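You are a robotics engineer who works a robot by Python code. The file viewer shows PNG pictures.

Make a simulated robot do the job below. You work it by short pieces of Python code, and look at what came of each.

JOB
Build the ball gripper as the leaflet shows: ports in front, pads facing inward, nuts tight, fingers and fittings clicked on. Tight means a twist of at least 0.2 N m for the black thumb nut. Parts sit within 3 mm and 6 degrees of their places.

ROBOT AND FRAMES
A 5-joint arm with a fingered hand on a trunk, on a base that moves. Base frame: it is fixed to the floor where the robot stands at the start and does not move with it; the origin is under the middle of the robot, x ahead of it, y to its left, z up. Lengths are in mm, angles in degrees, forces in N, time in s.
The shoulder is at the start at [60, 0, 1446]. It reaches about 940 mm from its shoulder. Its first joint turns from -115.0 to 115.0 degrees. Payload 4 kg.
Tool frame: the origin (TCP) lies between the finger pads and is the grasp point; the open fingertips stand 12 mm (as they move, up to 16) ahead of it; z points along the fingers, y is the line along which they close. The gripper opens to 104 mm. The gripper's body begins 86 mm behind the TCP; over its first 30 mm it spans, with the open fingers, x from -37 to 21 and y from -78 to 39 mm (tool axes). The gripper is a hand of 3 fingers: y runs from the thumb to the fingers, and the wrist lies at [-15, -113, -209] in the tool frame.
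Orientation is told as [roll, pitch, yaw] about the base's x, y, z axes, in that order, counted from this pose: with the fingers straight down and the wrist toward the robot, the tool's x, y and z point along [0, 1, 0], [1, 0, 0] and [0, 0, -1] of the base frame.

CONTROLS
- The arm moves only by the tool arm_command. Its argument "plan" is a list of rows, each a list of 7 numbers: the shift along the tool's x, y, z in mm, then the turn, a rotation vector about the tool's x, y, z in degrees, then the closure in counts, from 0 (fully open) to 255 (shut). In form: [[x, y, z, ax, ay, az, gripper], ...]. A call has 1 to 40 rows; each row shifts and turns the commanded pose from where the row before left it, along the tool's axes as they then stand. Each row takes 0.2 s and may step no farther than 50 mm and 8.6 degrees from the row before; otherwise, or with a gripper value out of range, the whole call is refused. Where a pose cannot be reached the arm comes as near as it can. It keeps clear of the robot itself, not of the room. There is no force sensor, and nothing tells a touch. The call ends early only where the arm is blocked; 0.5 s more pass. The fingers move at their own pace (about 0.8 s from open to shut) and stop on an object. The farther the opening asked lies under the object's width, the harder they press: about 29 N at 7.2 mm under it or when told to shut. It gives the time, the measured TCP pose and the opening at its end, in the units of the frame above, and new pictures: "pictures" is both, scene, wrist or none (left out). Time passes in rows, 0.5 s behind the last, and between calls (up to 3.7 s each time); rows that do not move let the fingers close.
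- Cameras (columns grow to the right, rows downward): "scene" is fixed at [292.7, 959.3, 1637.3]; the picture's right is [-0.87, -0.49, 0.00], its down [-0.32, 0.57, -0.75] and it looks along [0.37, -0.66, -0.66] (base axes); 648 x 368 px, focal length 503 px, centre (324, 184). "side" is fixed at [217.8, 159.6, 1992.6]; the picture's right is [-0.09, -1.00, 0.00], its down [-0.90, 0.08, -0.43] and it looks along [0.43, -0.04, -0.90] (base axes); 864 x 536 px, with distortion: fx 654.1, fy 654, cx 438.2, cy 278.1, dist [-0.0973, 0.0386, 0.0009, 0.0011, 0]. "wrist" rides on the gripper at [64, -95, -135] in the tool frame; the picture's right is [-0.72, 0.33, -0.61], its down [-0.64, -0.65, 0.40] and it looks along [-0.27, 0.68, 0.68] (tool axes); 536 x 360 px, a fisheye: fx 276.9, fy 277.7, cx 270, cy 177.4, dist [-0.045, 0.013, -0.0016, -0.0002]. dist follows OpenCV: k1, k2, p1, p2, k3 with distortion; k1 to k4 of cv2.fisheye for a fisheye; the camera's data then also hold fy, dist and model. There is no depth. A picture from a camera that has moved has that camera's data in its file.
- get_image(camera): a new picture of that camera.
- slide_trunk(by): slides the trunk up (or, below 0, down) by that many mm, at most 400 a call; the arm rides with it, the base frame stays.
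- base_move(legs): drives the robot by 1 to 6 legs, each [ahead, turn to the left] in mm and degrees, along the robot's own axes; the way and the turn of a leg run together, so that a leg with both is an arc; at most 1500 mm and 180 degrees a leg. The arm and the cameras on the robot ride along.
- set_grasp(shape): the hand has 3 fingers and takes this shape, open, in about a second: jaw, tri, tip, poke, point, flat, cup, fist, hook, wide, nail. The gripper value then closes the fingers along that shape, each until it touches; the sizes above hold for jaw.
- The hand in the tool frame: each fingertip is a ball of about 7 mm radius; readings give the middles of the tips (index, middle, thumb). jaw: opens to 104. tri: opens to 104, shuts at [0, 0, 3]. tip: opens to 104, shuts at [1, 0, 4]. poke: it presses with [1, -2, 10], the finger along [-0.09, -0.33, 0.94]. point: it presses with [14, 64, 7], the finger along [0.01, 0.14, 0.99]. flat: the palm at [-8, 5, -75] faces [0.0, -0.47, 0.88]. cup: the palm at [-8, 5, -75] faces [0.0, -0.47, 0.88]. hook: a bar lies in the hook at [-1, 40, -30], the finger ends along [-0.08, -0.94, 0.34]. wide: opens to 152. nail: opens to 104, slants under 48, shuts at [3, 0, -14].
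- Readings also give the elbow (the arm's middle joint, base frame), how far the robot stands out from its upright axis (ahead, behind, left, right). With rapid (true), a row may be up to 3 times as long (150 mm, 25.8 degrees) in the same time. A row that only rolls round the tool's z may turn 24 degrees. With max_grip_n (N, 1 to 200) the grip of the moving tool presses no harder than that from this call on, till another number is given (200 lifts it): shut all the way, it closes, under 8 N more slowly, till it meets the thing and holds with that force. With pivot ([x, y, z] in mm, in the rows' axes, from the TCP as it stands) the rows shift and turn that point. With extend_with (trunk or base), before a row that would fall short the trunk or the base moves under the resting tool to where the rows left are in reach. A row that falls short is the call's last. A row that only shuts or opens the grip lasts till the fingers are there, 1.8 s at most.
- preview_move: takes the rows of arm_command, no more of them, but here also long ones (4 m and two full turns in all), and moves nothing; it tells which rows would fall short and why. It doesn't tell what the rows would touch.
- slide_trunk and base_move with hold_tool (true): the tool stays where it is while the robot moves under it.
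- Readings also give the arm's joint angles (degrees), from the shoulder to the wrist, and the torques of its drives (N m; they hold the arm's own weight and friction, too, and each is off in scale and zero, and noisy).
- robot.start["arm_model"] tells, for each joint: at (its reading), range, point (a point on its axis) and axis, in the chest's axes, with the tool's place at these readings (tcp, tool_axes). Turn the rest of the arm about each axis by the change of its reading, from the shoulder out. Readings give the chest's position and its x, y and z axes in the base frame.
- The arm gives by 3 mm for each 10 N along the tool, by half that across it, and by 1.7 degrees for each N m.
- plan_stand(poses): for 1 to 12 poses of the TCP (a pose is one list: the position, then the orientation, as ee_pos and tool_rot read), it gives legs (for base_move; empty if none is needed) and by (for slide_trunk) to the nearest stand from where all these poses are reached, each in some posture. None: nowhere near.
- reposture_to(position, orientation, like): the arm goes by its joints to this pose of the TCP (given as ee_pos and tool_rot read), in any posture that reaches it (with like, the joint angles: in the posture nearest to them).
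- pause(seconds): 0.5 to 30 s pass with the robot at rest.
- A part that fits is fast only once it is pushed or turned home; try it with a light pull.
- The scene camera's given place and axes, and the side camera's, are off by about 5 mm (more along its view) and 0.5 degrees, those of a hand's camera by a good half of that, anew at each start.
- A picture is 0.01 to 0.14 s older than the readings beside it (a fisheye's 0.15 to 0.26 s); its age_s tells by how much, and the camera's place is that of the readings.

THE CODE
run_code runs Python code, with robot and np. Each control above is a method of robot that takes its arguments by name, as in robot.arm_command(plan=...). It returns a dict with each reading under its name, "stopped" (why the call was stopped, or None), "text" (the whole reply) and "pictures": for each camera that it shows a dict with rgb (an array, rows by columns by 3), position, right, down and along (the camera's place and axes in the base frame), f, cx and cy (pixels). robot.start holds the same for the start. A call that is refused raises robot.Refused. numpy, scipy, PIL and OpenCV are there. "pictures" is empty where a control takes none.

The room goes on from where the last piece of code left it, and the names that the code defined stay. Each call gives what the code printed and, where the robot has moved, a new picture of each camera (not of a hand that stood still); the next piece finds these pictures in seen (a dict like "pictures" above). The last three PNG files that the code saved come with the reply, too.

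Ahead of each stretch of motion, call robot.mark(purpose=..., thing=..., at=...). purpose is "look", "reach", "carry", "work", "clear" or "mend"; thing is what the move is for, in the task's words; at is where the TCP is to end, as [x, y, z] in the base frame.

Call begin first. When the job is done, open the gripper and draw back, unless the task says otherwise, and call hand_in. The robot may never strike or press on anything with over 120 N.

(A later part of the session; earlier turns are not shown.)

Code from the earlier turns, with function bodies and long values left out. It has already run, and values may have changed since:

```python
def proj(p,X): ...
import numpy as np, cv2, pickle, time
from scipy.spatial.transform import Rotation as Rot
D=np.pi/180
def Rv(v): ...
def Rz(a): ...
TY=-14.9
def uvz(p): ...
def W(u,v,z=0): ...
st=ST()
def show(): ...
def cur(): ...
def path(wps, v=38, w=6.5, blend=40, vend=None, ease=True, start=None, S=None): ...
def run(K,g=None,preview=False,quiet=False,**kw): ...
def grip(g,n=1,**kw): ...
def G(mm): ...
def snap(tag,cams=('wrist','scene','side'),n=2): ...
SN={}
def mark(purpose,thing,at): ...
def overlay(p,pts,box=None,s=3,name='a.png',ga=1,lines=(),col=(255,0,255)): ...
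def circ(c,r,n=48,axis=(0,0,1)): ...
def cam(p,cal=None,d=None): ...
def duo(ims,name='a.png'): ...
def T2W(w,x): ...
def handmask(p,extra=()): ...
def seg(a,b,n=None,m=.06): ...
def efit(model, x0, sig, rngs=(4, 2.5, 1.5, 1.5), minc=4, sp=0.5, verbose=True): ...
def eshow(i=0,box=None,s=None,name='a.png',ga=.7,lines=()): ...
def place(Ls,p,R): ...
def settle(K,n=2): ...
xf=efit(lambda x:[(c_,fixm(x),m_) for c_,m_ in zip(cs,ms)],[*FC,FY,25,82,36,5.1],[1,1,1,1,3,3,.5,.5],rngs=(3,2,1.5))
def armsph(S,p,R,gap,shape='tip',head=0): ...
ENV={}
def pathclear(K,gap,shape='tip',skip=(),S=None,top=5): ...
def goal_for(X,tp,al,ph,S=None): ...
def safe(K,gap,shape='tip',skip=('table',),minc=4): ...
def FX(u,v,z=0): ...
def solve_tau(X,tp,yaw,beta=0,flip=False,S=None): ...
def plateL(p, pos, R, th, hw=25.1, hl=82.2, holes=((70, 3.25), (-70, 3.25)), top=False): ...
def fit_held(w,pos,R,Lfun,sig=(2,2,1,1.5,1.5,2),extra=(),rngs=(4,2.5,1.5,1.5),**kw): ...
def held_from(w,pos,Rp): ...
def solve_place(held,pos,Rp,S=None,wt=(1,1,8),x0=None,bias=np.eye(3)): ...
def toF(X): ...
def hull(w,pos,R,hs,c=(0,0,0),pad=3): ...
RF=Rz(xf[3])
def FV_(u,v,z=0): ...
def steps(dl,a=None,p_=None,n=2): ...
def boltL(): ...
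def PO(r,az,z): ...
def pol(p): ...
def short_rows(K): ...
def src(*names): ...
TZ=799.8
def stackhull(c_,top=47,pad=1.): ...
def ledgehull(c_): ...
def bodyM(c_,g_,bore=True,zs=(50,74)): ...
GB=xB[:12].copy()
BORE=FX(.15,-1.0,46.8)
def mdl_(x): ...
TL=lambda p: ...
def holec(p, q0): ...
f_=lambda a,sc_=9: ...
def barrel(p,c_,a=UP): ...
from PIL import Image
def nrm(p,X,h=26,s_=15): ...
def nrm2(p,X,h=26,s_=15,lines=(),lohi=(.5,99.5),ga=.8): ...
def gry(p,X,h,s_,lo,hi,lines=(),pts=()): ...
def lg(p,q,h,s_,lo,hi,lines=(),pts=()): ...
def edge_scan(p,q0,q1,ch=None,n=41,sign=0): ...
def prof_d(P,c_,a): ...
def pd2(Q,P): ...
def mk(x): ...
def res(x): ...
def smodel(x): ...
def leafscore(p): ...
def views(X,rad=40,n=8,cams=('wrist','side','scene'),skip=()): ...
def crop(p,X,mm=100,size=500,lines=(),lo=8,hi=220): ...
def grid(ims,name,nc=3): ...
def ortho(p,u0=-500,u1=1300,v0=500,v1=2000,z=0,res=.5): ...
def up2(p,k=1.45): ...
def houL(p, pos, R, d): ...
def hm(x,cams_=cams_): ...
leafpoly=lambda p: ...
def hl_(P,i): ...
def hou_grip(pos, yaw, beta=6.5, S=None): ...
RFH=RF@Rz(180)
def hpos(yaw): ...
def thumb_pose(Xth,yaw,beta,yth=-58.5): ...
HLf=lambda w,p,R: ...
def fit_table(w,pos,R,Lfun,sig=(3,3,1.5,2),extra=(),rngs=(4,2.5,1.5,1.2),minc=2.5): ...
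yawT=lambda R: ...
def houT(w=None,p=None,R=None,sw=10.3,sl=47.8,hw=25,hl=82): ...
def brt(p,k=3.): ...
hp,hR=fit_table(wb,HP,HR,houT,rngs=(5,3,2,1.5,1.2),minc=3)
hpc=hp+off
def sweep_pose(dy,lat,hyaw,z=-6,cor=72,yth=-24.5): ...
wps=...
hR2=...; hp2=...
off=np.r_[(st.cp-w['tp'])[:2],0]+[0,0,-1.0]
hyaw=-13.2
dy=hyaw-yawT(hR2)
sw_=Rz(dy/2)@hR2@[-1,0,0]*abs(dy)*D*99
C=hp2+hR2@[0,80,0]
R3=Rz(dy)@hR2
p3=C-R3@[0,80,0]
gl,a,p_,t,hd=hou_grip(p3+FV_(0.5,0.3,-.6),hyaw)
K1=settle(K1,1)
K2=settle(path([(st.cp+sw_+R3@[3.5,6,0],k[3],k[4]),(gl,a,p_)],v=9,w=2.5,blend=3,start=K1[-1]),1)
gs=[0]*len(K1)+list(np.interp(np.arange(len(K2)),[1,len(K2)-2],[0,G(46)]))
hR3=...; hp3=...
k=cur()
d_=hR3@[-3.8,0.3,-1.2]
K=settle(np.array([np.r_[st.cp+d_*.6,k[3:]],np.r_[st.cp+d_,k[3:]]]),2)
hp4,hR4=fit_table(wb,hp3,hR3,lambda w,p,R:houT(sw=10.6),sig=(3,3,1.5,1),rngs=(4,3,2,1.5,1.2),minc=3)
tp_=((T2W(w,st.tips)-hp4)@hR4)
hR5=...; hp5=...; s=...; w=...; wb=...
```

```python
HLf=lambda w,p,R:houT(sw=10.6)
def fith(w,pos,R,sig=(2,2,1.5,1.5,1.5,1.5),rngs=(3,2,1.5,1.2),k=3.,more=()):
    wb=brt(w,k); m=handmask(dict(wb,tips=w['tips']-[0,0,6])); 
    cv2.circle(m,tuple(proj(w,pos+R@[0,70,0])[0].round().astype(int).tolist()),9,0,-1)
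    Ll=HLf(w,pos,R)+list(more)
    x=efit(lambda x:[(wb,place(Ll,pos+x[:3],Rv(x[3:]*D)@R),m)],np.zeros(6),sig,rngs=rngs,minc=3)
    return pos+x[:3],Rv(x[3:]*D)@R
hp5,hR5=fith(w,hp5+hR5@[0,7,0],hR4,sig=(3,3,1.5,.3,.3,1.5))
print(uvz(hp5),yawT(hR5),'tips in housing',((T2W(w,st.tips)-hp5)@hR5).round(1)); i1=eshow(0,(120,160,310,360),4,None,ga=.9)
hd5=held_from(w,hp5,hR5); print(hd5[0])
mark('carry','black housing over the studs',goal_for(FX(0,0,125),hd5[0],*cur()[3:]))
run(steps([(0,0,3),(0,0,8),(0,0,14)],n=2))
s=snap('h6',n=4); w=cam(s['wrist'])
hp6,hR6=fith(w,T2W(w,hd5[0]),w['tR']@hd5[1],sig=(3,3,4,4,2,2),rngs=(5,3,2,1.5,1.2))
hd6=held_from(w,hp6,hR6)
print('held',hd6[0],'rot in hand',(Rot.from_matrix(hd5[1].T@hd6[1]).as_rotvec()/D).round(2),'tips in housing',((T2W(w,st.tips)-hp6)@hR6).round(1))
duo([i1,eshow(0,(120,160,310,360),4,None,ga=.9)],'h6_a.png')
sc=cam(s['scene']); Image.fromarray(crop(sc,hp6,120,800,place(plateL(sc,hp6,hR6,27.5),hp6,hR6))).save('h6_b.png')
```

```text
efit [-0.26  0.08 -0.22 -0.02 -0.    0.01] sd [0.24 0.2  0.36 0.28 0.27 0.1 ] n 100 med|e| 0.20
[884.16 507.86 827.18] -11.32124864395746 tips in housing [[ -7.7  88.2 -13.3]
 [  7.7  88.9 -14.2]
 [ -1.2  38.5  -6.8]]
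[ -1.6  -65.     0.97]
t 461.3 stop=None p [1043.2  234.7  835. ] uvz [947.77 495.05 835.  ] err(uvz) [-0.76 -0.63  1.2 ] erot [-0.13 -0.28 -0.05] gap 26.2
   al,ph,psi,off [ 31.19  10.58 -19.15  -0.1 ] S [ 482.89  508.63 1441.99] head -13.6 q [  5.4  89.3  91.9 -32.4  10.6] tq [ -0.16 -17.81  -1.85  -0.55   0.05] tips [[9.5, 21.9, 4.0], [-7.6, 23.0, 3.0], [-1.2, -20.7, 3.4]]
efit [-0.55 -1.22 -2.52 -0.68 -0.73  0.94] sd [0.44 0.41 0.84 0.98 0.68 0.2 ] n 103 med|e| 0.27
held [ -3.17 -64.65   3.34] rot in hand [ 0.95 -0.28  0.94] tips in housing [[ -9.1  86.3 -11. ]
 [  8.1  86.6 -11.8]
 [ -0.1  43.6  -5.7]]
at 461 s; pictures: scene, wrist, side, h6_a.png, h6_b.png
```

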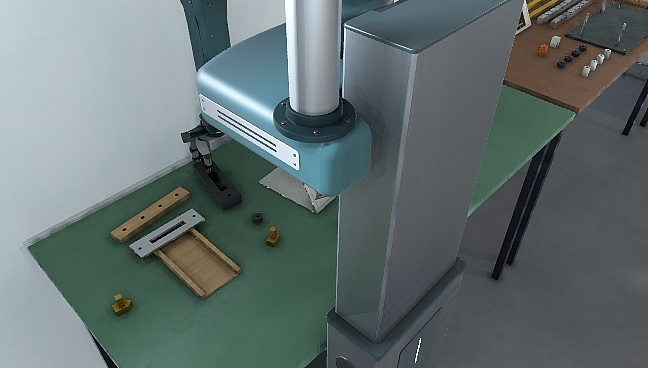

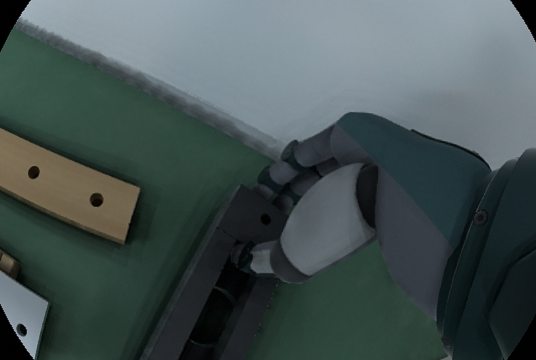

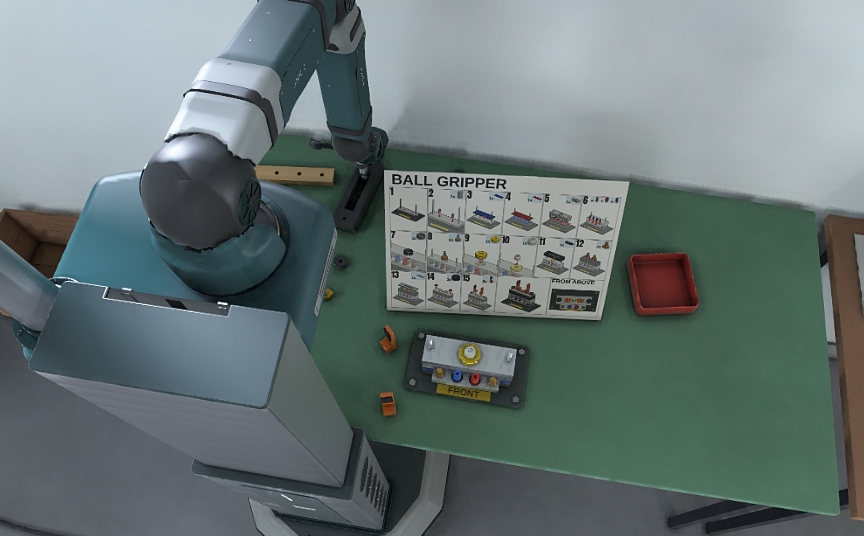

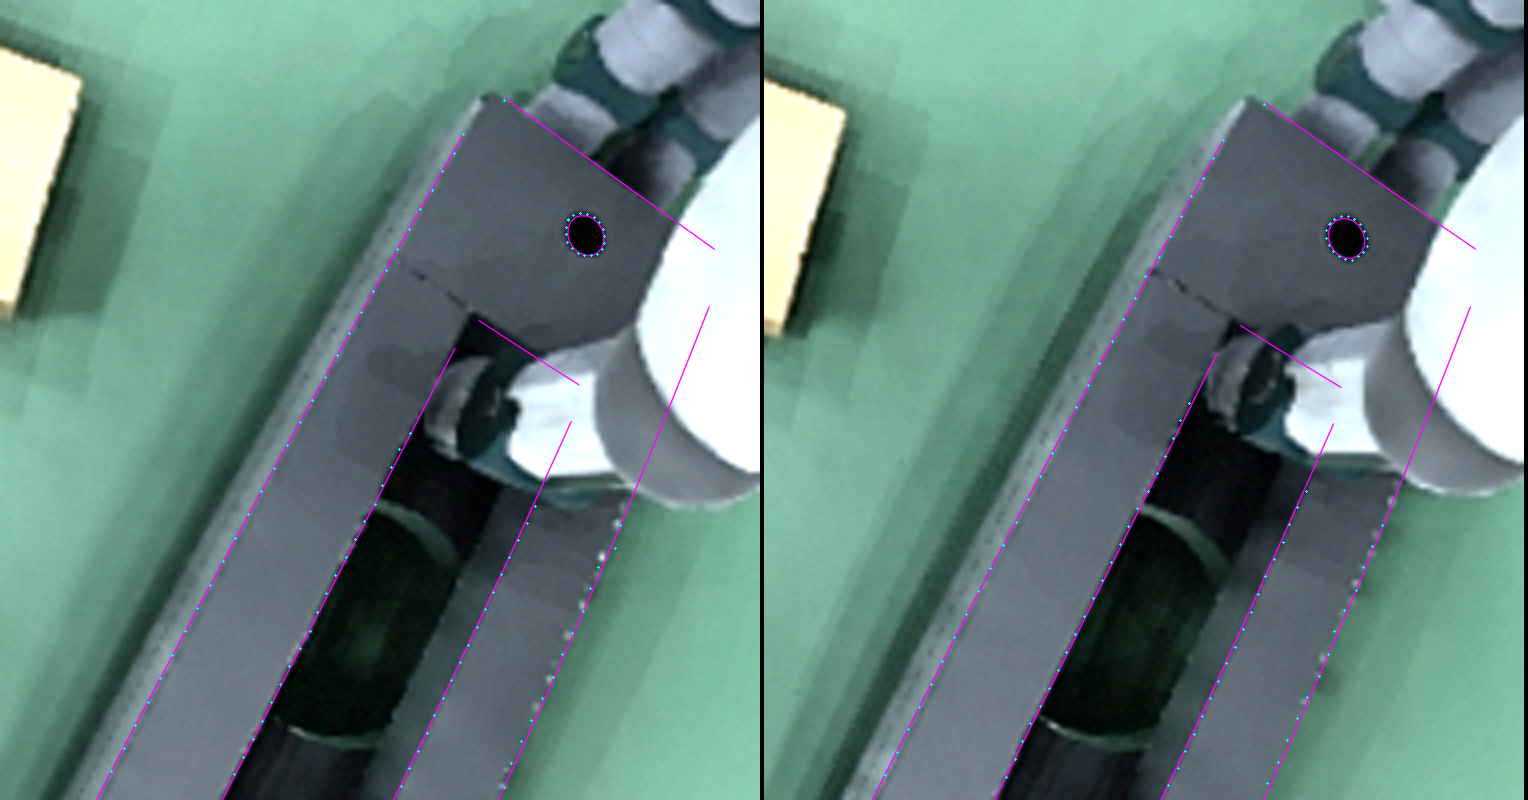

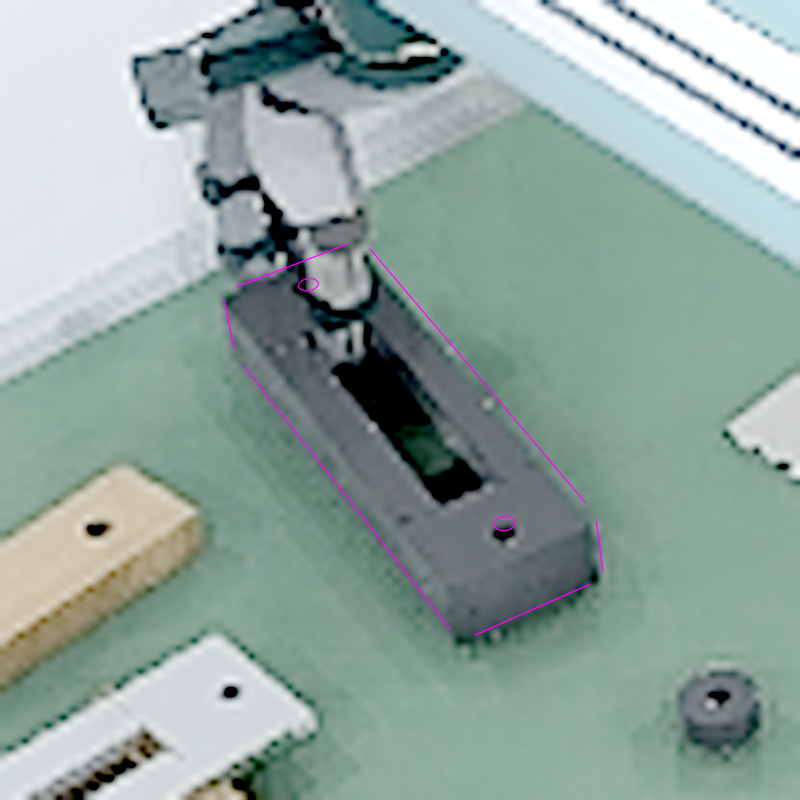

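```python
def shiftcam(p,x):
    q=dict(p); q['position']=p['position']+x[0]*p['right']+x[1]*p['down']; return q
def hfull(p,pos,R): return plateL(p,pos,R,27.5,hw=25,hl=82)+houT(sw=10.6)[:4]
def armmask(p,w,gap=30,shape='tri',S=None,pad=1.5,skip=()):
    m=np.zeros(p['rgb'].shape[:2],np.uint8); P,I=armsph(st.S if S is None else S,w['tp'],w['tR'],gap,shape)
    for k,v in P.items():
        if k=='held' or k in skip: continue
        q=proj(p,v[:,:3]); r_=v[:,3]*p['f']/np.linalg.norm(v[:,:3]-p['position'],axis=1)+pad
        for a,b in zip(q,r_): cv2.circle(m,(int(round(a[0])),int(round(a[1]))),int(np.ceil(b)),1,-1)
    return m
OFFS={}
w5=cam(SN['h5']['wrist'])
for c in ('scene','side'):
    p=brt(cam(SN['h5'][c]),1.5); m=armmask(p,w5); L=place(hfull(p,hp5,hR5),hp5,hR5)
    OFFS[c]=efit(lambda x:[(shiftcam(p,x),L,m)],[0,0],[3,3],rngs=(2.5,1.5,1.2))
def fit3(s,pos,R,cams=('scene','side'),sig=(3,3,4,4,2,2),rngs=(3,2,1.5,1.2),k=3.,w=None,masks={}):
    w=cam(s['wrist']) if w is None else w; wb=brt(w,k); m=handmask(dict(wb,tips=w['tips']-[0,0,6])); cv2.circle(m,tuple(proj(w,pos+R@[0,70,0])[0].round().astype(int).tolist()),9,0,-1)
    Ms=[(wb,HLf(w,pos,R),m)]
    for c in cams:
        p=shiftcam(brt(cam(s[c]),1.5),OFFS[c]); Ms.append((p,hfull(p,pos,R),np.maximum(armmask(p,w),masks.get(c,0))))
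    x=efit(lambda x:[(p,place(L,pos+x[:3],Rv(x[3:]*D)@R),m) for p,L,m in Ms],np.zeros(6),sig,rngs=rngs,minc=3)
    return pos+x[:3],Rv(x[3:]*D)@R
hp6,hR6=fit3(s,hp6,hR6); hd6=held_from(w,hp6,hR6)
print('held',hd6[0],'rot in hand',(Rot.from_matrix(hd5[1].T@hd6[1]).as_rotvec()/D).round(2),'tips in housing',((T2W(w,st.tips)-hp6)@hR6).round(1))
print('bottom heights',[(hp6+hR6@[0,y,-27.5])[2]-TZ for y in (-82,82)])
duo([eshow(0,name=None,s=3,ga=.9),eshow(1,name=None,s=8),eshow(2,name=None,s=6)],'h6_c.png')
```

```text
efit [ 0.81 -0.01] sd [0.17 0.18] n 188 med|e| 0.20
efit [-0.37  0.4 ] sd [0.15 0.21] n 180 med|e| 0.34
efit [-0.71  0.49 -0.35  1.04 -2.37  0.34] sd [0.13 0.09 0.14 0.23 0.19 0.07] n 484 med|e| 0.29
held [ -3.1  -65.46   3.78] rot in hand [2.63 1.69 1.24] tips in housing [[ -8.1  86.8 -13.5]
 [  9.1  87.  -13.8]
 [  0.4  44.3  -6.7]]
bottom heights [np.float64(6.26298285949224), np.float64(15.318885827530607)]
at 461 s; pictures: h6_c.png
```

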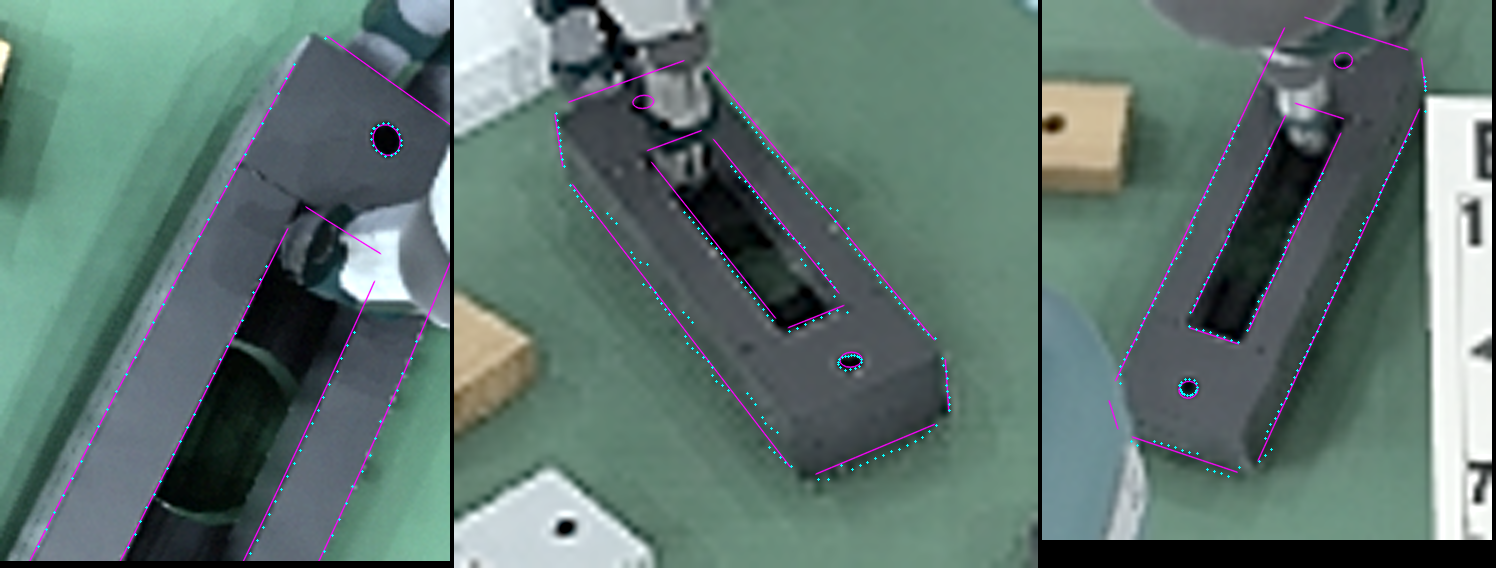

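```python
show()
def held_spheres(hd,hs=(25,82,13.75),r=13.75,nx=2,ny=11):
    P=np.array([[x,y,-hs[2]] for x in np.linspace(-hs[0]+r*.7,hs[0]-r*.7,nx) for y in np.linspace(-hs[1]+r*.7,hs[1]-r*.7,ny)])
    return np.c_[P@hd[1].T+hd[0],np.full(len(P),r+1)]
HELD=held_spheres(hd6)
zc=94.5+27.5+12
gl,aH,pH,e=solve_place(hd6,FX(0,0,zc),RFH,wt=(1,1,.001),x0=cur()[3:]); print(uvz(gl),pol(gl),aH,pH,'rest',e)
for du in (0,10,20,28):
    S2=st.S+du*np.array([np.cos(st.head*D),np.sin(st.head*D),0]); print(du,solve_place(hd6,FX(0,0,zc),RFH,S2,wt=(1,1,.001),x0=cur()[3:])[1:], solve_place(hd6,FX(0,0,zc),RFH,S2,x0=cur()[3:])[1:])
Ka=settle(path([(st.cp+[0,0,22],aH,pH),(W(905,503,885),aH,pH)],v=14,w=2,blend=12),0)
wps=[(W(790,510,915),aH,pH),(PO(232,-8,962),aH,pH),(PO(222,-30,975),aH,pH),(PO(226,-50,980),aH,pH),(PO(290,-72,978),aH,pH),(gl+[0,0,6],aH,pH),(gl,aH,pH)]
Kb=path(wps,v=26,w=4.5,blend=28,start=Ka[-1])
safe(Ka,30,'tri'); safe(Kb,30,'tri'); print(short_rows(np.vstack([Ka,Kb])))
```

```text
t 461.3 stop=None p [1043.2  234.7  835. ] uvz [947.77 495.05 835.  ] err(uvz) [-0.76 -0.63  1.2 ] erot [-0.13 -0.28 -0.05] gap 26.2
   al,ph,psi,off [ 31.19  10.58 -19.15  -0.1 ] S [ 482.89  508.63 1441.99] head -13.6 q [  5.4  89.3  91.9 -32.4  10.6] tq [ -0.16 -17.81  -1.85  -0.55   0.05] tips [[9.5, 21.9, 4.0], [-7.6, 23.0, 3.0], [-1.2, -20.7, 3.4]]
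[558.5  156.09 961.24] [360.56 -77.89 961.24] 27.904260025452345 7.411343256964302 rest [-0.    0.    5.93]
0 (np.float64(27.904260025452345), np.float64(7.411343256964302), array([-0.  ,  0.  ,  5.93])) (np.float64(27.7939273826021), np.float64(12.43680125324838), array([-0.32,  2.33,  0.01]))
10 (np.float64(27.904260025465195), np.float64(7.411332878015758), array([-0.,  0.,  4.])) (np.float64(27.854461737004677), np.float64(10.787916476958058), array([-0.17,  1.57,  0.01]))
20 (np.float64(27.904260025475512), np.float64(7.4113223474804615), array([-0.  ,  0.  ,  2.04])) (np.float64(27.891336539625343), np.float64(9.131684314789197), array([-0.07,  0.8 ,  0.  ]))
28 (np.float64(27.90426002548409), np.float64(7.41131383858759), array([-0.  ,  0.  ,  0.47])) (np.float64(27.903589526366087), np.float64(7.803154454307443), array([-0.01,  0.18,  0.  ]))
clear [(38.8, 'leaflet', 'wrist', 0), (40.7, 'holder', 'held', 0), (45.7, 'wall', 'index', 1), (50.4, 'nut1', 'held', 5)] reach 537 n 8 OK (array([  5.,  80.,  92., -34.,   7.]), array([  5.,  89., 106., -28.,  10.]))
clear [(11.2, 'studL', 'held', 27), (11.3, 'studR', 'held', 27), (13.4, 'leaflet', 'middle', 10), (30.4, 'ball', 'held', 27)] reach 467 n 28 OK (array([  5.,  66., 108., -68.,   7.]), array([ 82.,  79., 145., -36.,   7.]))
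([21, 22, 23, 24, 25, 26, 27, 28, 29], "would fall short: row 22, 23, 24, 25, 26, 27, 28, 29, 30 (row 22: the arm would meet the robot's body; short by 4.0 mm and 1.0 degrees; another posture of the arm reaches the last pose; with extend_with the robot looks for a place from which the rows are in reach)")
at 461 s; pictures: scene, wrist, side
```

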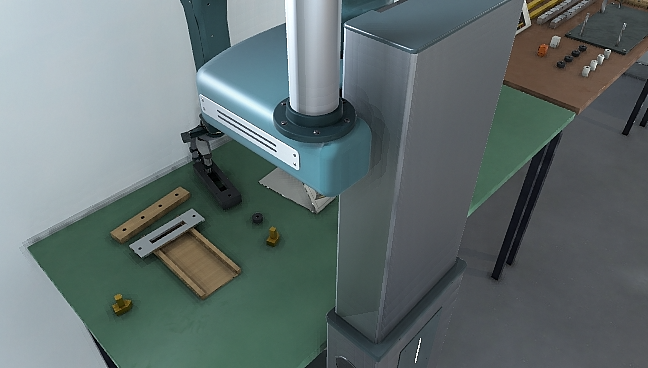

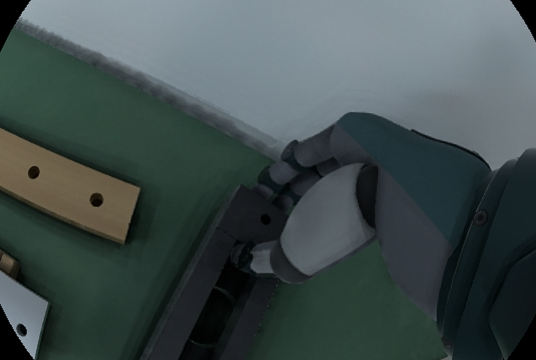

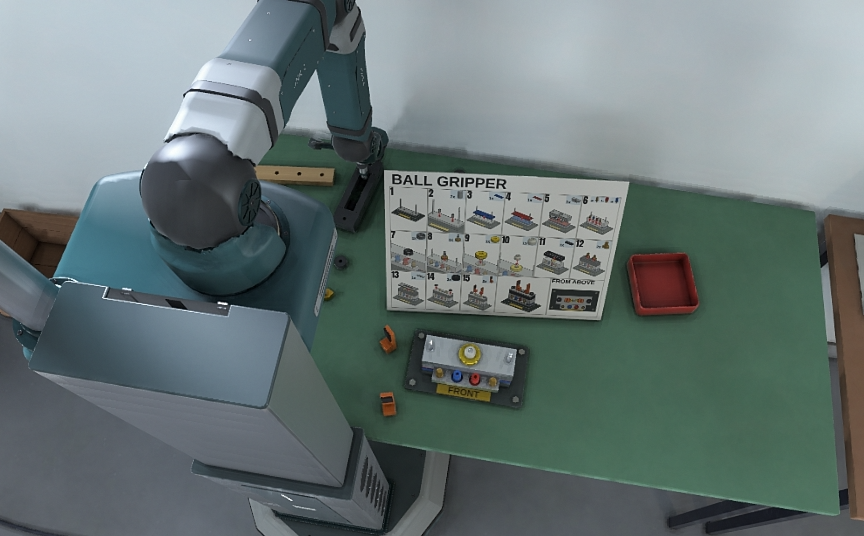

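```python
for (r1,r2,r3,z1,z2,z3) in [(232,218,222,930,935,945),(226,214,222,915,922,940),(240,226,232,945,950,960),(245,232,238,960,965,970),(252,240,246,985,990,990)]:
    wps=[(W(790,510,905),aH,pH),(PO(r1,-8,z1),aH,pH),(PO(r2,-30,z2),aH,pH),(PO(r3,-50,z3),aH,pH),(PO(272,-68,max(z3,972)),aH,pH),(gl+[0,0,8],aH,pH),(gl,aH,pH)]
    Kb=path(wps,v=26,w=4.5,blend=25,start=Ka[-1]); print((r1,r2,r3,z1,z2,z3),pathclear(Kb,30,'tri',('table',))[0][:4],short_rows(np.vstack([Ka,Kb]))[0])
```

```text
(232, 218, 222, 930, 935, 945) [(1.0, 'leaflet', 'middle', 10), (11.2, 'studL', 'held', 26), (11.3, 'studR', 'held', 26), (30.4, 'ball', 'held', 26)] []
(226, 214, 222, 915, 922, 940) [(-1.0, 'leaflet', 'index', 11), (11.2, 'studL', 'held', 26), (11.3, 'studR', 'held', 26), (30.4, 'ball', 'held', 26)] []
(240, 226, 232, 945, 950, 960) [(-0.2, 'leaflet', 'index', 10), (11.2, 'studL', 'held', 26), (11.3, 'studR', 'held', 26), (30.4, 'ball', 'held', 26)] []
(245, 232, 238, 960, 965, 970) [(0.8, 'leaflet', 'middle', 9), (11.2, 'studL', 'held', 26), (11.3, 'studR', 'held', 26), (30.4, 'ball', 'held', 26)] [23, 24, 25]
(252, 240, 246, 985, 990, 990) [(5.2, 'leaflet', 'middle', 10), (11.2, 'studL', 'held', 27), (11.3, 'studR', 'held', 27), (30.4, 'ball', 'held', 27)] [22, 23, 24, 25, 26, 27, 28, 29]
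at 461 s; pictures: scene, wrist, side
```

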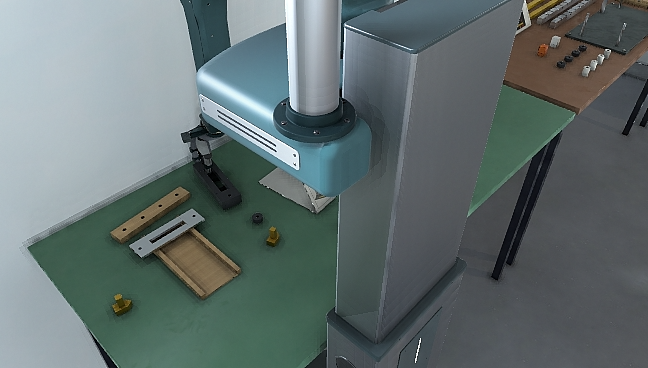

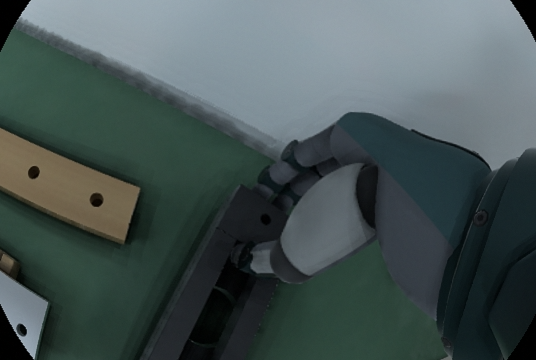

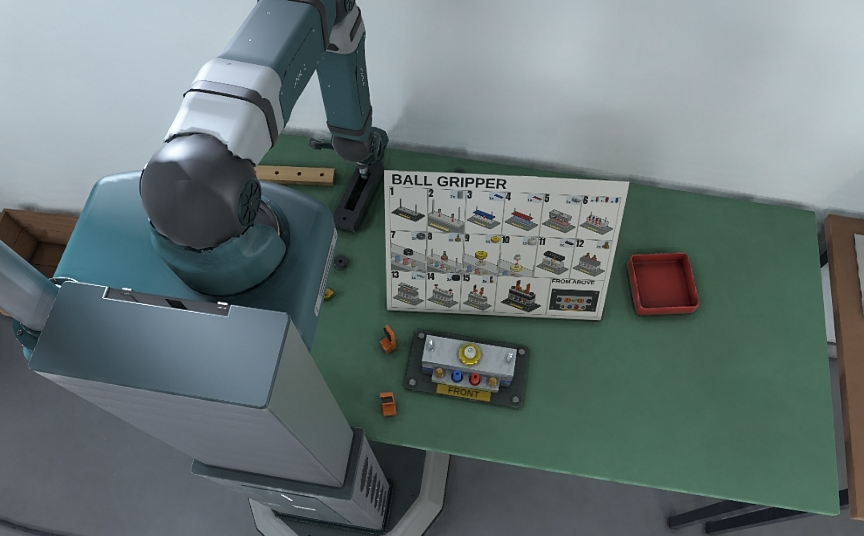

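```python
for (r1,r2,r3,z1,z2,z3) in [(214,203,212,935,938,942),(218,208,215,942,945,948),(210,198,210,925,928,935),(220,211,220,950,952,952)]:
    wps=[(W(790,510,905),aH,pH),(PO(r1,-6,z1),aH,pH),(PO(r2,-25,z2),aH,pH),(PO(r3,-47,z3),aH,pH),(PO(272,-68,972),aH,pH),(gl+[0,0,8],aH,pH),(gl,aH,pH)]
    Kb=path(wps,v=26,w=4.5,blend=25,start=Ka[-1]); print((r1,r2,r3,z1,z2,z3),pathclear(Kb,30,'tri',('table',),top=6)[0],short_rows(np.vstack([Ka,Kb]))[0])
```

```text
(214, 203, 212, 935, 938, 942) [(11.2, 'studL', 'held', 27), (11.3, 'studR', 'held', 27), (16.9, 'leaflet', 'index', 11), (30.4, 'ball', 'held', 27), (32.2, 'rod', 'held', 27), (38.6, 'sl2', 'held', 3)] []
(218, 208, 215, 942, 945, 948) [(11.2, 'studL', 'held', 27), (11.3, 'studR', 'held', 27), (15.5, 'leaflet', 'index', 11), (30.4, 'ball', 'held', 27), (32.2, 'rod', 'held', 27), (38.6, 'sl2', 'held', 3)] []
(210, 198, 210, 925, 928, 935) [(11.2, 'studL', 'held', 27), (11.3, 'studR', 'held', 27), (16.9, 'leaflet', 'index', 12), (30.4, 'ball', 'held', 27), (32.2, 'rod', 'held', 27), (36.9, 'f1', 'held', 16)] []
(220, 211, 220, 950, 952, 952) [(11.2, 'studL', 'held', 27), (11.3, 'studR', 'held', 27), (16.2, 'leaflet', 'index', 11), (30.4, 'ball', 'held', 27), (32.2, 'rod', 'held', 27), (38.6, 'sl2', 'held', 3)] [23, 24, 25, 26, 27, 28, 29]
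at 461 s; pictures: scene, wrist, side
```

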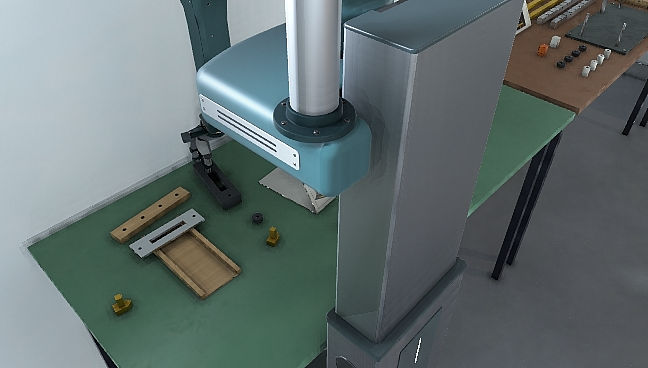

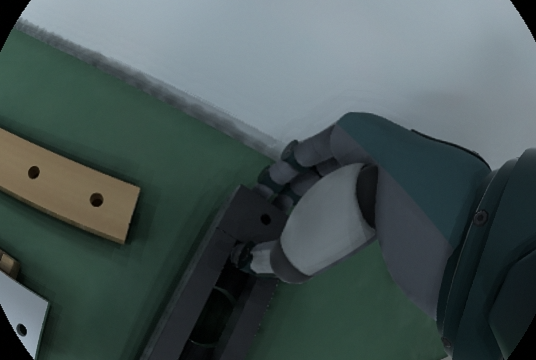

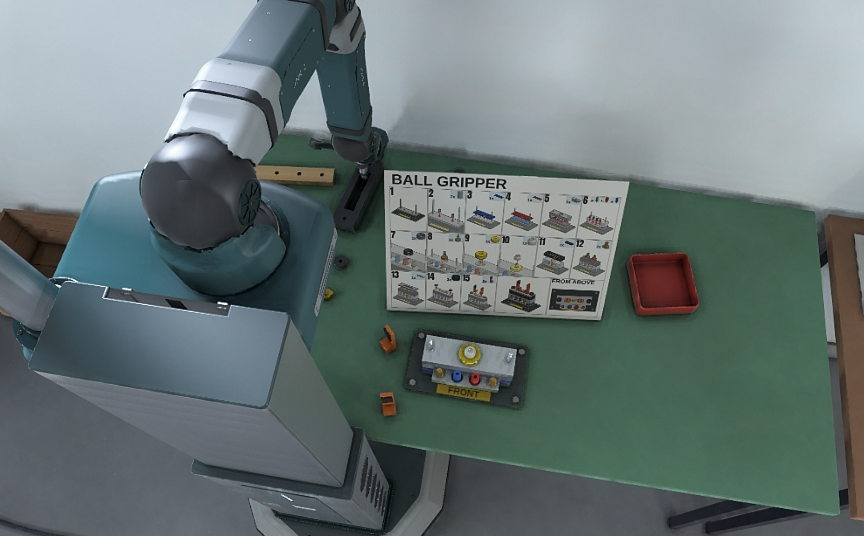

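```python
mark('carry','black housing over the studs',gl)
run(Ka)
s=snap('h7',n=4); w=cam(s['wrist'])
hpw,hRw=fith(w,T2W(w,hd6[0]),w['tR']@hd6[1],sig=(2,2,2,2,2,2)); hdw=held_from(w,hpw,hRw)
print('wrist only: held',hdw[0],'rot vs pick',(Rot.from_matrix(hd5[1].T@hdw[1]).as_rotvec()/D).round(2))
w6=cam(SN['h6']['wrist']); a_,b_=fith(w6,T2W(w6,hd6[0]),w6['tR']@hd6[1],sig=(2,2,2,2,2,2)); h_=held_from(w6,a_,b_)
print('before    : held',h_[0],'rot vs pick',(Rot.from_matrix(hd5[1].T@h_[1]).as_rotvec()/D).round(2))
hp7,hR7=fit3(s,hpw,hRw); hd7=held_from(w,hp7,hR7)
print('3 cams: held',hd7[0],'rot vs pick',(Rot.from_matrix(hd5[1].T@hd7[1]).as_rotvec()/D).round(2),'tips in housing',((T2W(w,st.tips)-hp7)@hR7).round(1))
duo([eshow(0,name=None,s=3,ga=.9),eshow(1,name=None,s=8),eshow(2,name=None,s=6)],'h7_c.png')
```

```text
t 463.3 stop=None p [1003.3  253.7  884.7] uvz [904.33 503.15 884.7 ] err(uvz) [-0.67  0.15 -0.3 ] erot [-0.02 -0.07 -0.08] gap 25.9
   al,ph,psi,off [ 27.98   7.52 -18.27  -0.08] S [ 482.89  508.63 1441.99] head -13.6 q [  4.7  79.7 106.5 -34.3   7.3] tq [ -0.48 -17.33  -0.88  -0.45   0.04] tips [[9.5, 21.9, 4.0], [-7.6, 23.0, 3.0], [0.1, -21.4, 3.6]]
efit [-0.02 -0.04  0.67  0.42  0.34  0.19] sd [0.42 0.42 0.88 0.9  0.65 0.21] n 103 med|e| 0.25
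wrist only: held [ -3.11 -65.57   3.12] rot vs pick [2.17 1.95 1.44]
efit [ 0.21 -0.15  0.59 -0.83  1.42 -0.14] sd [0.42 0.4  0.78 0.89 0.67 0.18] n 103 med|e| 0.28
before    : held [ -3.09 -65.28   3.16] rot vs pick [1.71 0.33 1.13]
efit [ 0.61 -1.12 -1.95 -3.77  1.38  0.07] sd [0.12 0.08 0.14 0.27 0.16 0.06] n 484 med|e| 0.23
3 cams: held [ -3.98 -64.25   4.83] rot vs pick [ 2.3  -2.06  1.41] tips in housing [[ -9.4  86.  -11.1]
 [  7.7  86.1 -12.4]
 [ -2.   42.7  -5. ]]
at 463 s; pictures: scene, wrist, side, h7_c.png
```

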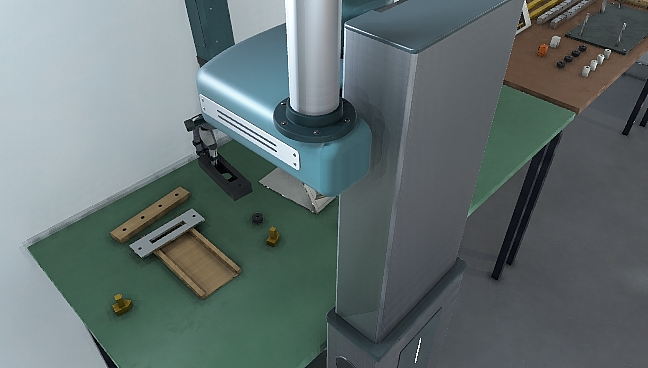

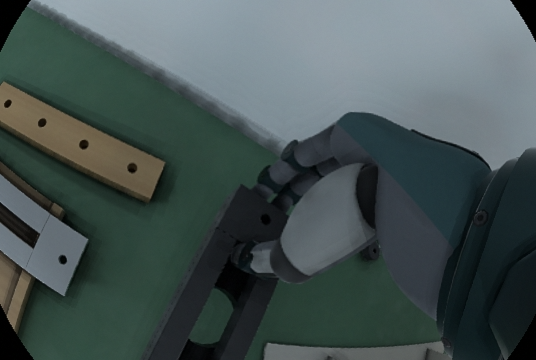

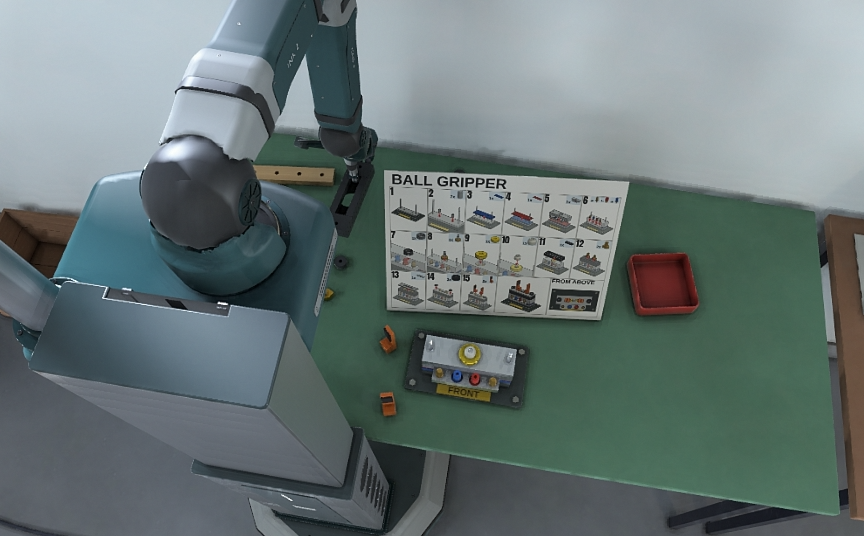

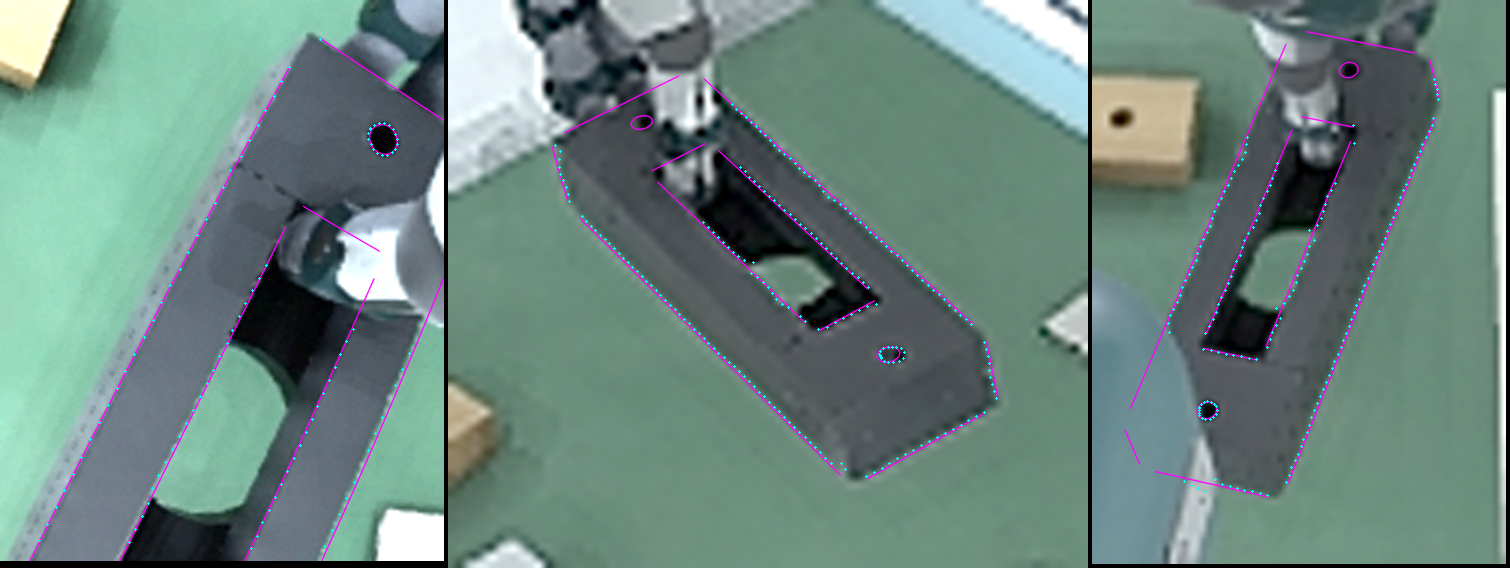

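```python
def arc(r,z,a0,a1,n=10): t=np.linspace(a0,a1,n)*D; return np.c_[r*np.cos(t),r*np.sin(t),np.full(n,z)]
def houX(d,bottom=True,far=True):
    sw,sl,hw,ro,zf,th,zw=d
    L=houT(sw=sw,sl=sl,hw=hw)+[arc(ro,-zf,-115,-75),seg([sw,-8,-zw],[sw,8,-zw],6)]
    if far: L.append(arc(ro,-th,92,118))
    if bottom: L.append(seg([-hw,-40,-th],[-hw,75,-th],30))
    return L
d0=np.array([10.6,47.8,25,19.5,15,27.5,15])
w7=w; duo([overlay(brt(w_),[],(140,170,310,360),5,None,.9,place(houX(d0),p_,R_)) for w_,p_,R_ in ((w5,hp5,hR5),(w7,hpw,w7['tR']@hd5[1]@Rv(np.array([2.3,0,1.4])*D)))],'h7_d.png')
```

```text
at 463 s; pictures: h7_d.png
```

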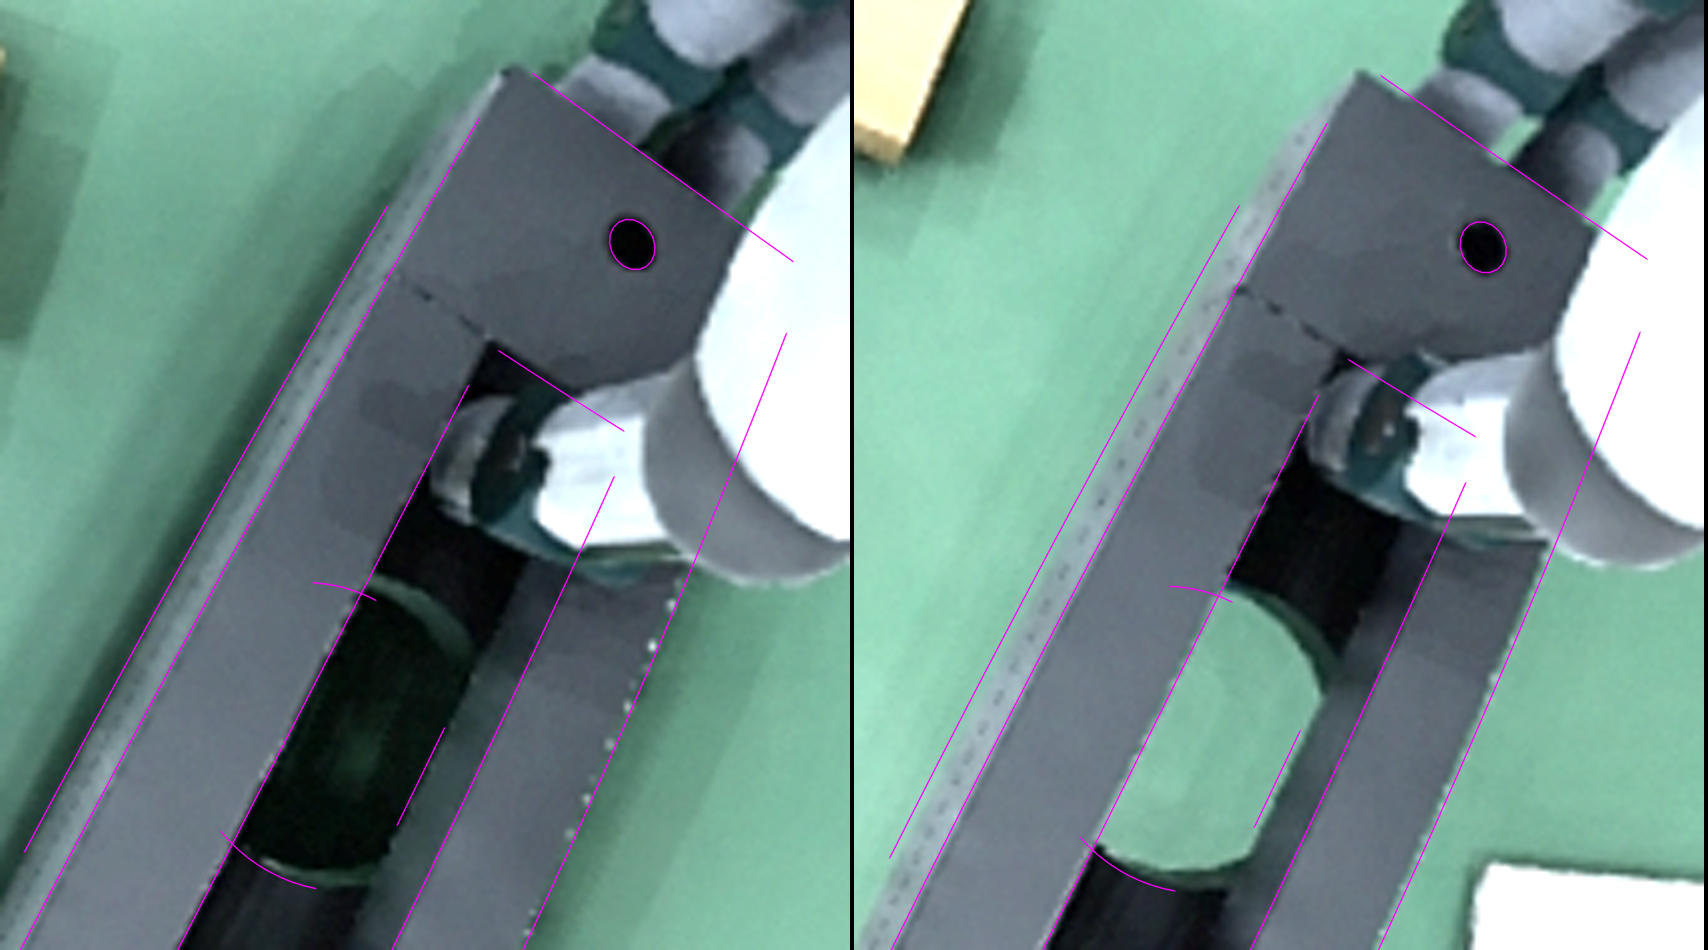

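```python
R7=w7['tR']@hd5[1]@Rv(np.array([2.4,0,1.4])*D)
hp7,hR7=fith(w7,hpw,R7,sig=(2,2,2,.25,.25,1.5)); hd7=held_from(w7,hp7,hR7); HELD=held_spheres(hd7)
print(hd7[0],(Rot.from_matrix(hd5[1].T@hd7[1]).as_rotvec()/D).round(2))
gl,aP,pP,e=solve_place(hd7,FX(0,0,zc),RFH,x0=cur()[3:]); print(uvz(gl),aP,pP,'rest',e)
wps=[(W(790,510,908),aH,pH),(PO(213,-6,932),aP,pP),(PO(202,-25,935),aP,pP),(PO(212,-47,940),aP,pP),(PO(272,-68,974),aP,pP),(gl+[0,0,9],aP,pP),(gl,aP,pP)]
Kb=settle(path(wps,v=26,w=4.5,blend=25),2)
if safe(Kb,30,'tri') and not short_rows(Kb)[0]:
    mark('carry','black housing over the studs',gl)
    run(Kb)
    s=snap('h8',n=6)
```

```text
efit [ 0.48 -0.78 -1.73  0.06 -0.02  0.02] sd [0.22 0.19 0.38 0.24 0.24 0.1 ] n 102 med|e| 0.31
[ -3.72 -64.55   4.67] [2.4  0.06 1.42]
[552.36 156.5  962.45] 28.266185877834648 12.742541248082706 rest [-0.12  0.91  0.01]
clear [(13.2, 'studR', 'held', 28), (13.6, 'studL', 'held', 28), (16.7, 'leaflet', 'index', 12), (30.1, 'ball', 'held', 28)] reach 467 n 31 OK (array([  5.,  66., 108., -73.,   7.]), array([ 84.,  85., 141., -36.,  13.]))
t 469.6 stop=None p [571.8   9.5 961. ] uvz [550.13 156.21 961.  ] err(uvz) [-2.23 -0.29 -1.45] erot [-0.17  0.18  0.05] gap 25.2
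   al,ph,psi,off [ 28.41  12.36 -97.61  -0.02] S [ 482.65  508.36 1442.  ] head -13.6 q [ 84.   67.7 127.1 -43.1  12.3] tq [ -0.14 -15.04   0.09  -0.66   0.04] tips [[9.5, 21.9, 4.0], [-8.0, 23.1, 4.0], [-0.8, -21.3, 2.9]]
at 470 s; pictures: scene, wrist, side
```

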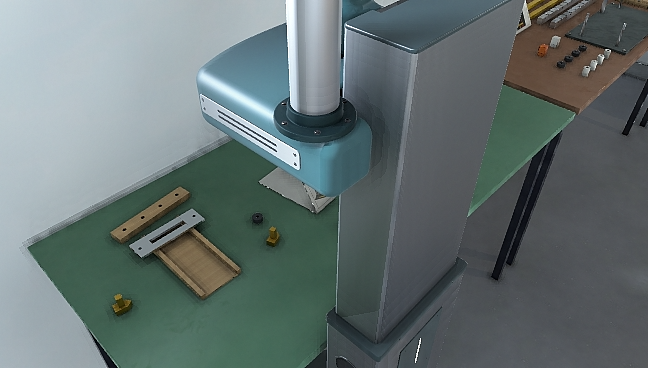

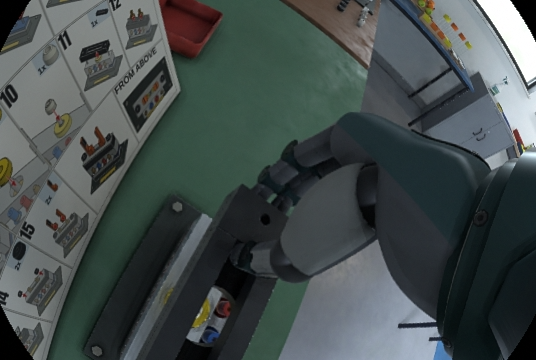

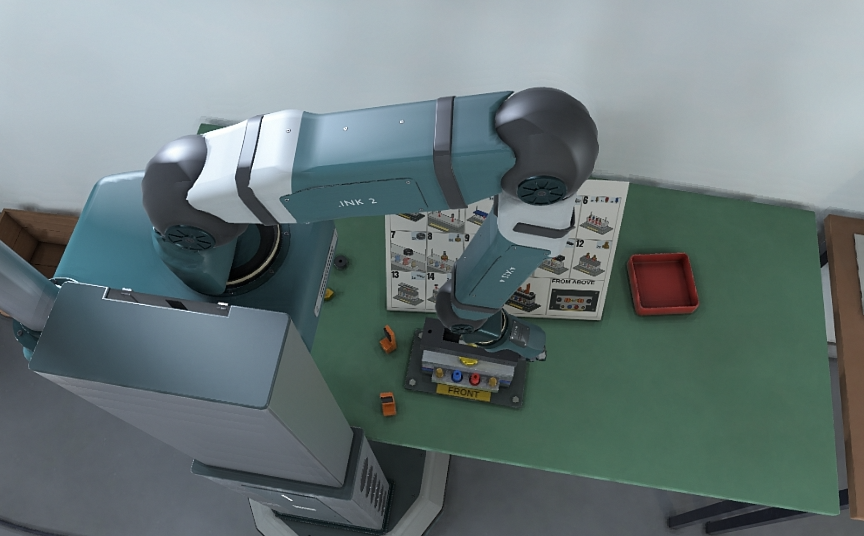

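```python
src('hull','stackhull','boltL','hullpx')
def hmeas(tag,hd,s=None,view=True,zt=None,rs=.3,show_=True):
    s=SN[tag] if s is None else s; p=s['wrist']; p.pop('d',None)
    d0=np.r_[(FV_(-1,1,.7)+p['cp']-p['tp'])*.6+FV_(0,1.3,.5)*.4,0,0,0]; w=cam(p,None,d0)
    pos,R=fith(w,T2W(w,hd[0]),w['tR']@hd[1],sig=(1.5,1.5,1.5,rs,1,1.5),k=2.2); h2=held_from(w,pos,R)
    hh=hull(w,pos,R,[25,82,13.75],(0,0,-13.75),pad=2)
    m1=handmask(w,[hh]); m2=handmask(w,[hh,stackhull(w,47),ledgehull(w)])
    La=bodyM(w,GB,False)[:4]; Lb=place(boltL(),xf[:3],RF)
    # through the opening
    m3=np.ones_like(m1); cv2.fillPoly(m3,[np.round(proj(w,circ(pos+R@[-1,0,-27.5],16,24,axis=R[:,2]))).astype(np.int32)],0)
    sl_=np.ones_like(m1); cv2.fillPoly(sl_,[np.round(proj(w,np.array([[-9,-45,0],[-9,45,0],[3,45,0],[3,-45,0]])@R.T+pos)).astype(np.int32)],0); m3|=sl_
    Lc=[bodyM(w,GB,False)[0],circ(BORE+[0,0,9.6],18.6,90)]
    pb=brt(p,1.5)
    d=efit(lambda d:[(cam(pb,None,d),La,m1),(cam(pb,None,d),Lb,m2),(cam(pb,None,d),Lc,m3)],d0,(1.3,1.3,1.0,.1,.1,.1),rngs=(3,2,1.5,1.2)); p['d']=d; w=cam(p)
    pos,R=T2W(w,h2[0]),w['tR']@h2[1]
    i1=overlay(brt(w,1.8),[],(70,170,330,360),4,None,.9,La+Lb+Lc[1:]+place(houT(sw=10.6),pos,R))
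    rep=lambda t,pos,R:print(t,'top',toF(pos).round(2),'rot',(Rot.from_matrix(RFH.T@R).as_rotvec()/D).round(2),'holes(bottom) R',(toF(pos+R@[0,70,-27.5])-[0,-70,94.5]).round(2),'L',(toF(pos+R@[0,-70,-27.5])-[0,70,94.5]).round(2))
    rep('wrist',pos,R); print('held',h2[0].round(2),(Rot.from_matrix(hd5[1].T@h2[1]).as_rotvec()/D).round(2),'true-cmd',(toF(w['tp'])-toF(p['cp'])).round(2),'tq',st.tq[[0,1,3,5,6]])
    sd=brt(cam(s['side']),1.6); ms=armmask(sd,w,pad=1); Ls=hfull(sd,pos,R); Ls=houT(sw=10.6)+[seg([25,-82,-27.5],[25,82,-27.5],40)]
    x=efit(lambda x:[(sd,place(Ls,pos+FV_(*x[:3]),Rz(x[3])@R),ms)],np.zeros(4),(2,2,.4,1),rngs=(2,1.5,1.2),minc=3)
    rep('side ',pos+FV_(*x[:3]),Rz(x[3])@R)
    if view: duo([i1,eshow(0,(405,305,535,395),6,None,.9)],tag+'_m.png')
    return w,h2,pos,R
w,hd8,pos,R=hmeas('h8',hd7)
```

```text
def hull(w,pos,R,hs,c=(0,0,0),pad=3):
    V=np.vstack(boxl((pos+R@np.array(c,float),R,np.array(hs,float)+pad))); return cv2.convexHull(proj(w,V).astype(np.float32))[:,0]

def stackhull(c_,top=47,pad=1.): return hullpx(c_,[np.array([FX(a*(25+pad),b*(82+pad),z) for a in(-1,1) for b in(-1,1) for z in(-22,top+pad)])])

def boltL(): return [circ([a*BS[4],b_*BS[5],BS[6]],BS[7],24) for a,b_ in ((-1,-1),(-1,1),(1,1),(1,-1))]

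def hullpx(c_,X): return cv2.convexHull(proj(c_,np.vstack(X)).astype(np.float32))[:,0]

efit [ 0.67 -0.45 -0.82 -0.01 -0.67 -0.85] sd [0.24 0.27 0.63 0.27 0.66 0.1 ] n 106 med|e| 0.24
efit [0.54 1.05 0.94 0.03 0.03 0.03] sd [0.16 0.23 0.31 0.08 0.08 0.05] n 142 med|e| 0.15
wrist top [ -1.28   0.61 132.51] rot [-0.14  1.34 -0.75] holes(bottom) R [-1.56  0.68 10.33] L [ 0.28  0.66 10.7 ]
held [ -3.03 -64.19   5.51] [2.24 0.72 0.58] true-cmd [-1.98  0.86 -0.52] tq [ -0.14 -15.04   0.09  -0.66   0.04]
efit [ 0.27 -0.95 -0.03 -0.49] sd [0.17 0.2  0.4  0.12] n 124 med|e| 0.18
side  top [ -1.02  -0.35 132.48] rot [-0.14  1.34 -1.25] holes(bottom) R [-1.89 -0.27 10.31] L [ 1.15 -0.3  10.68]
at 470 s; pictures: h8_m.png
```

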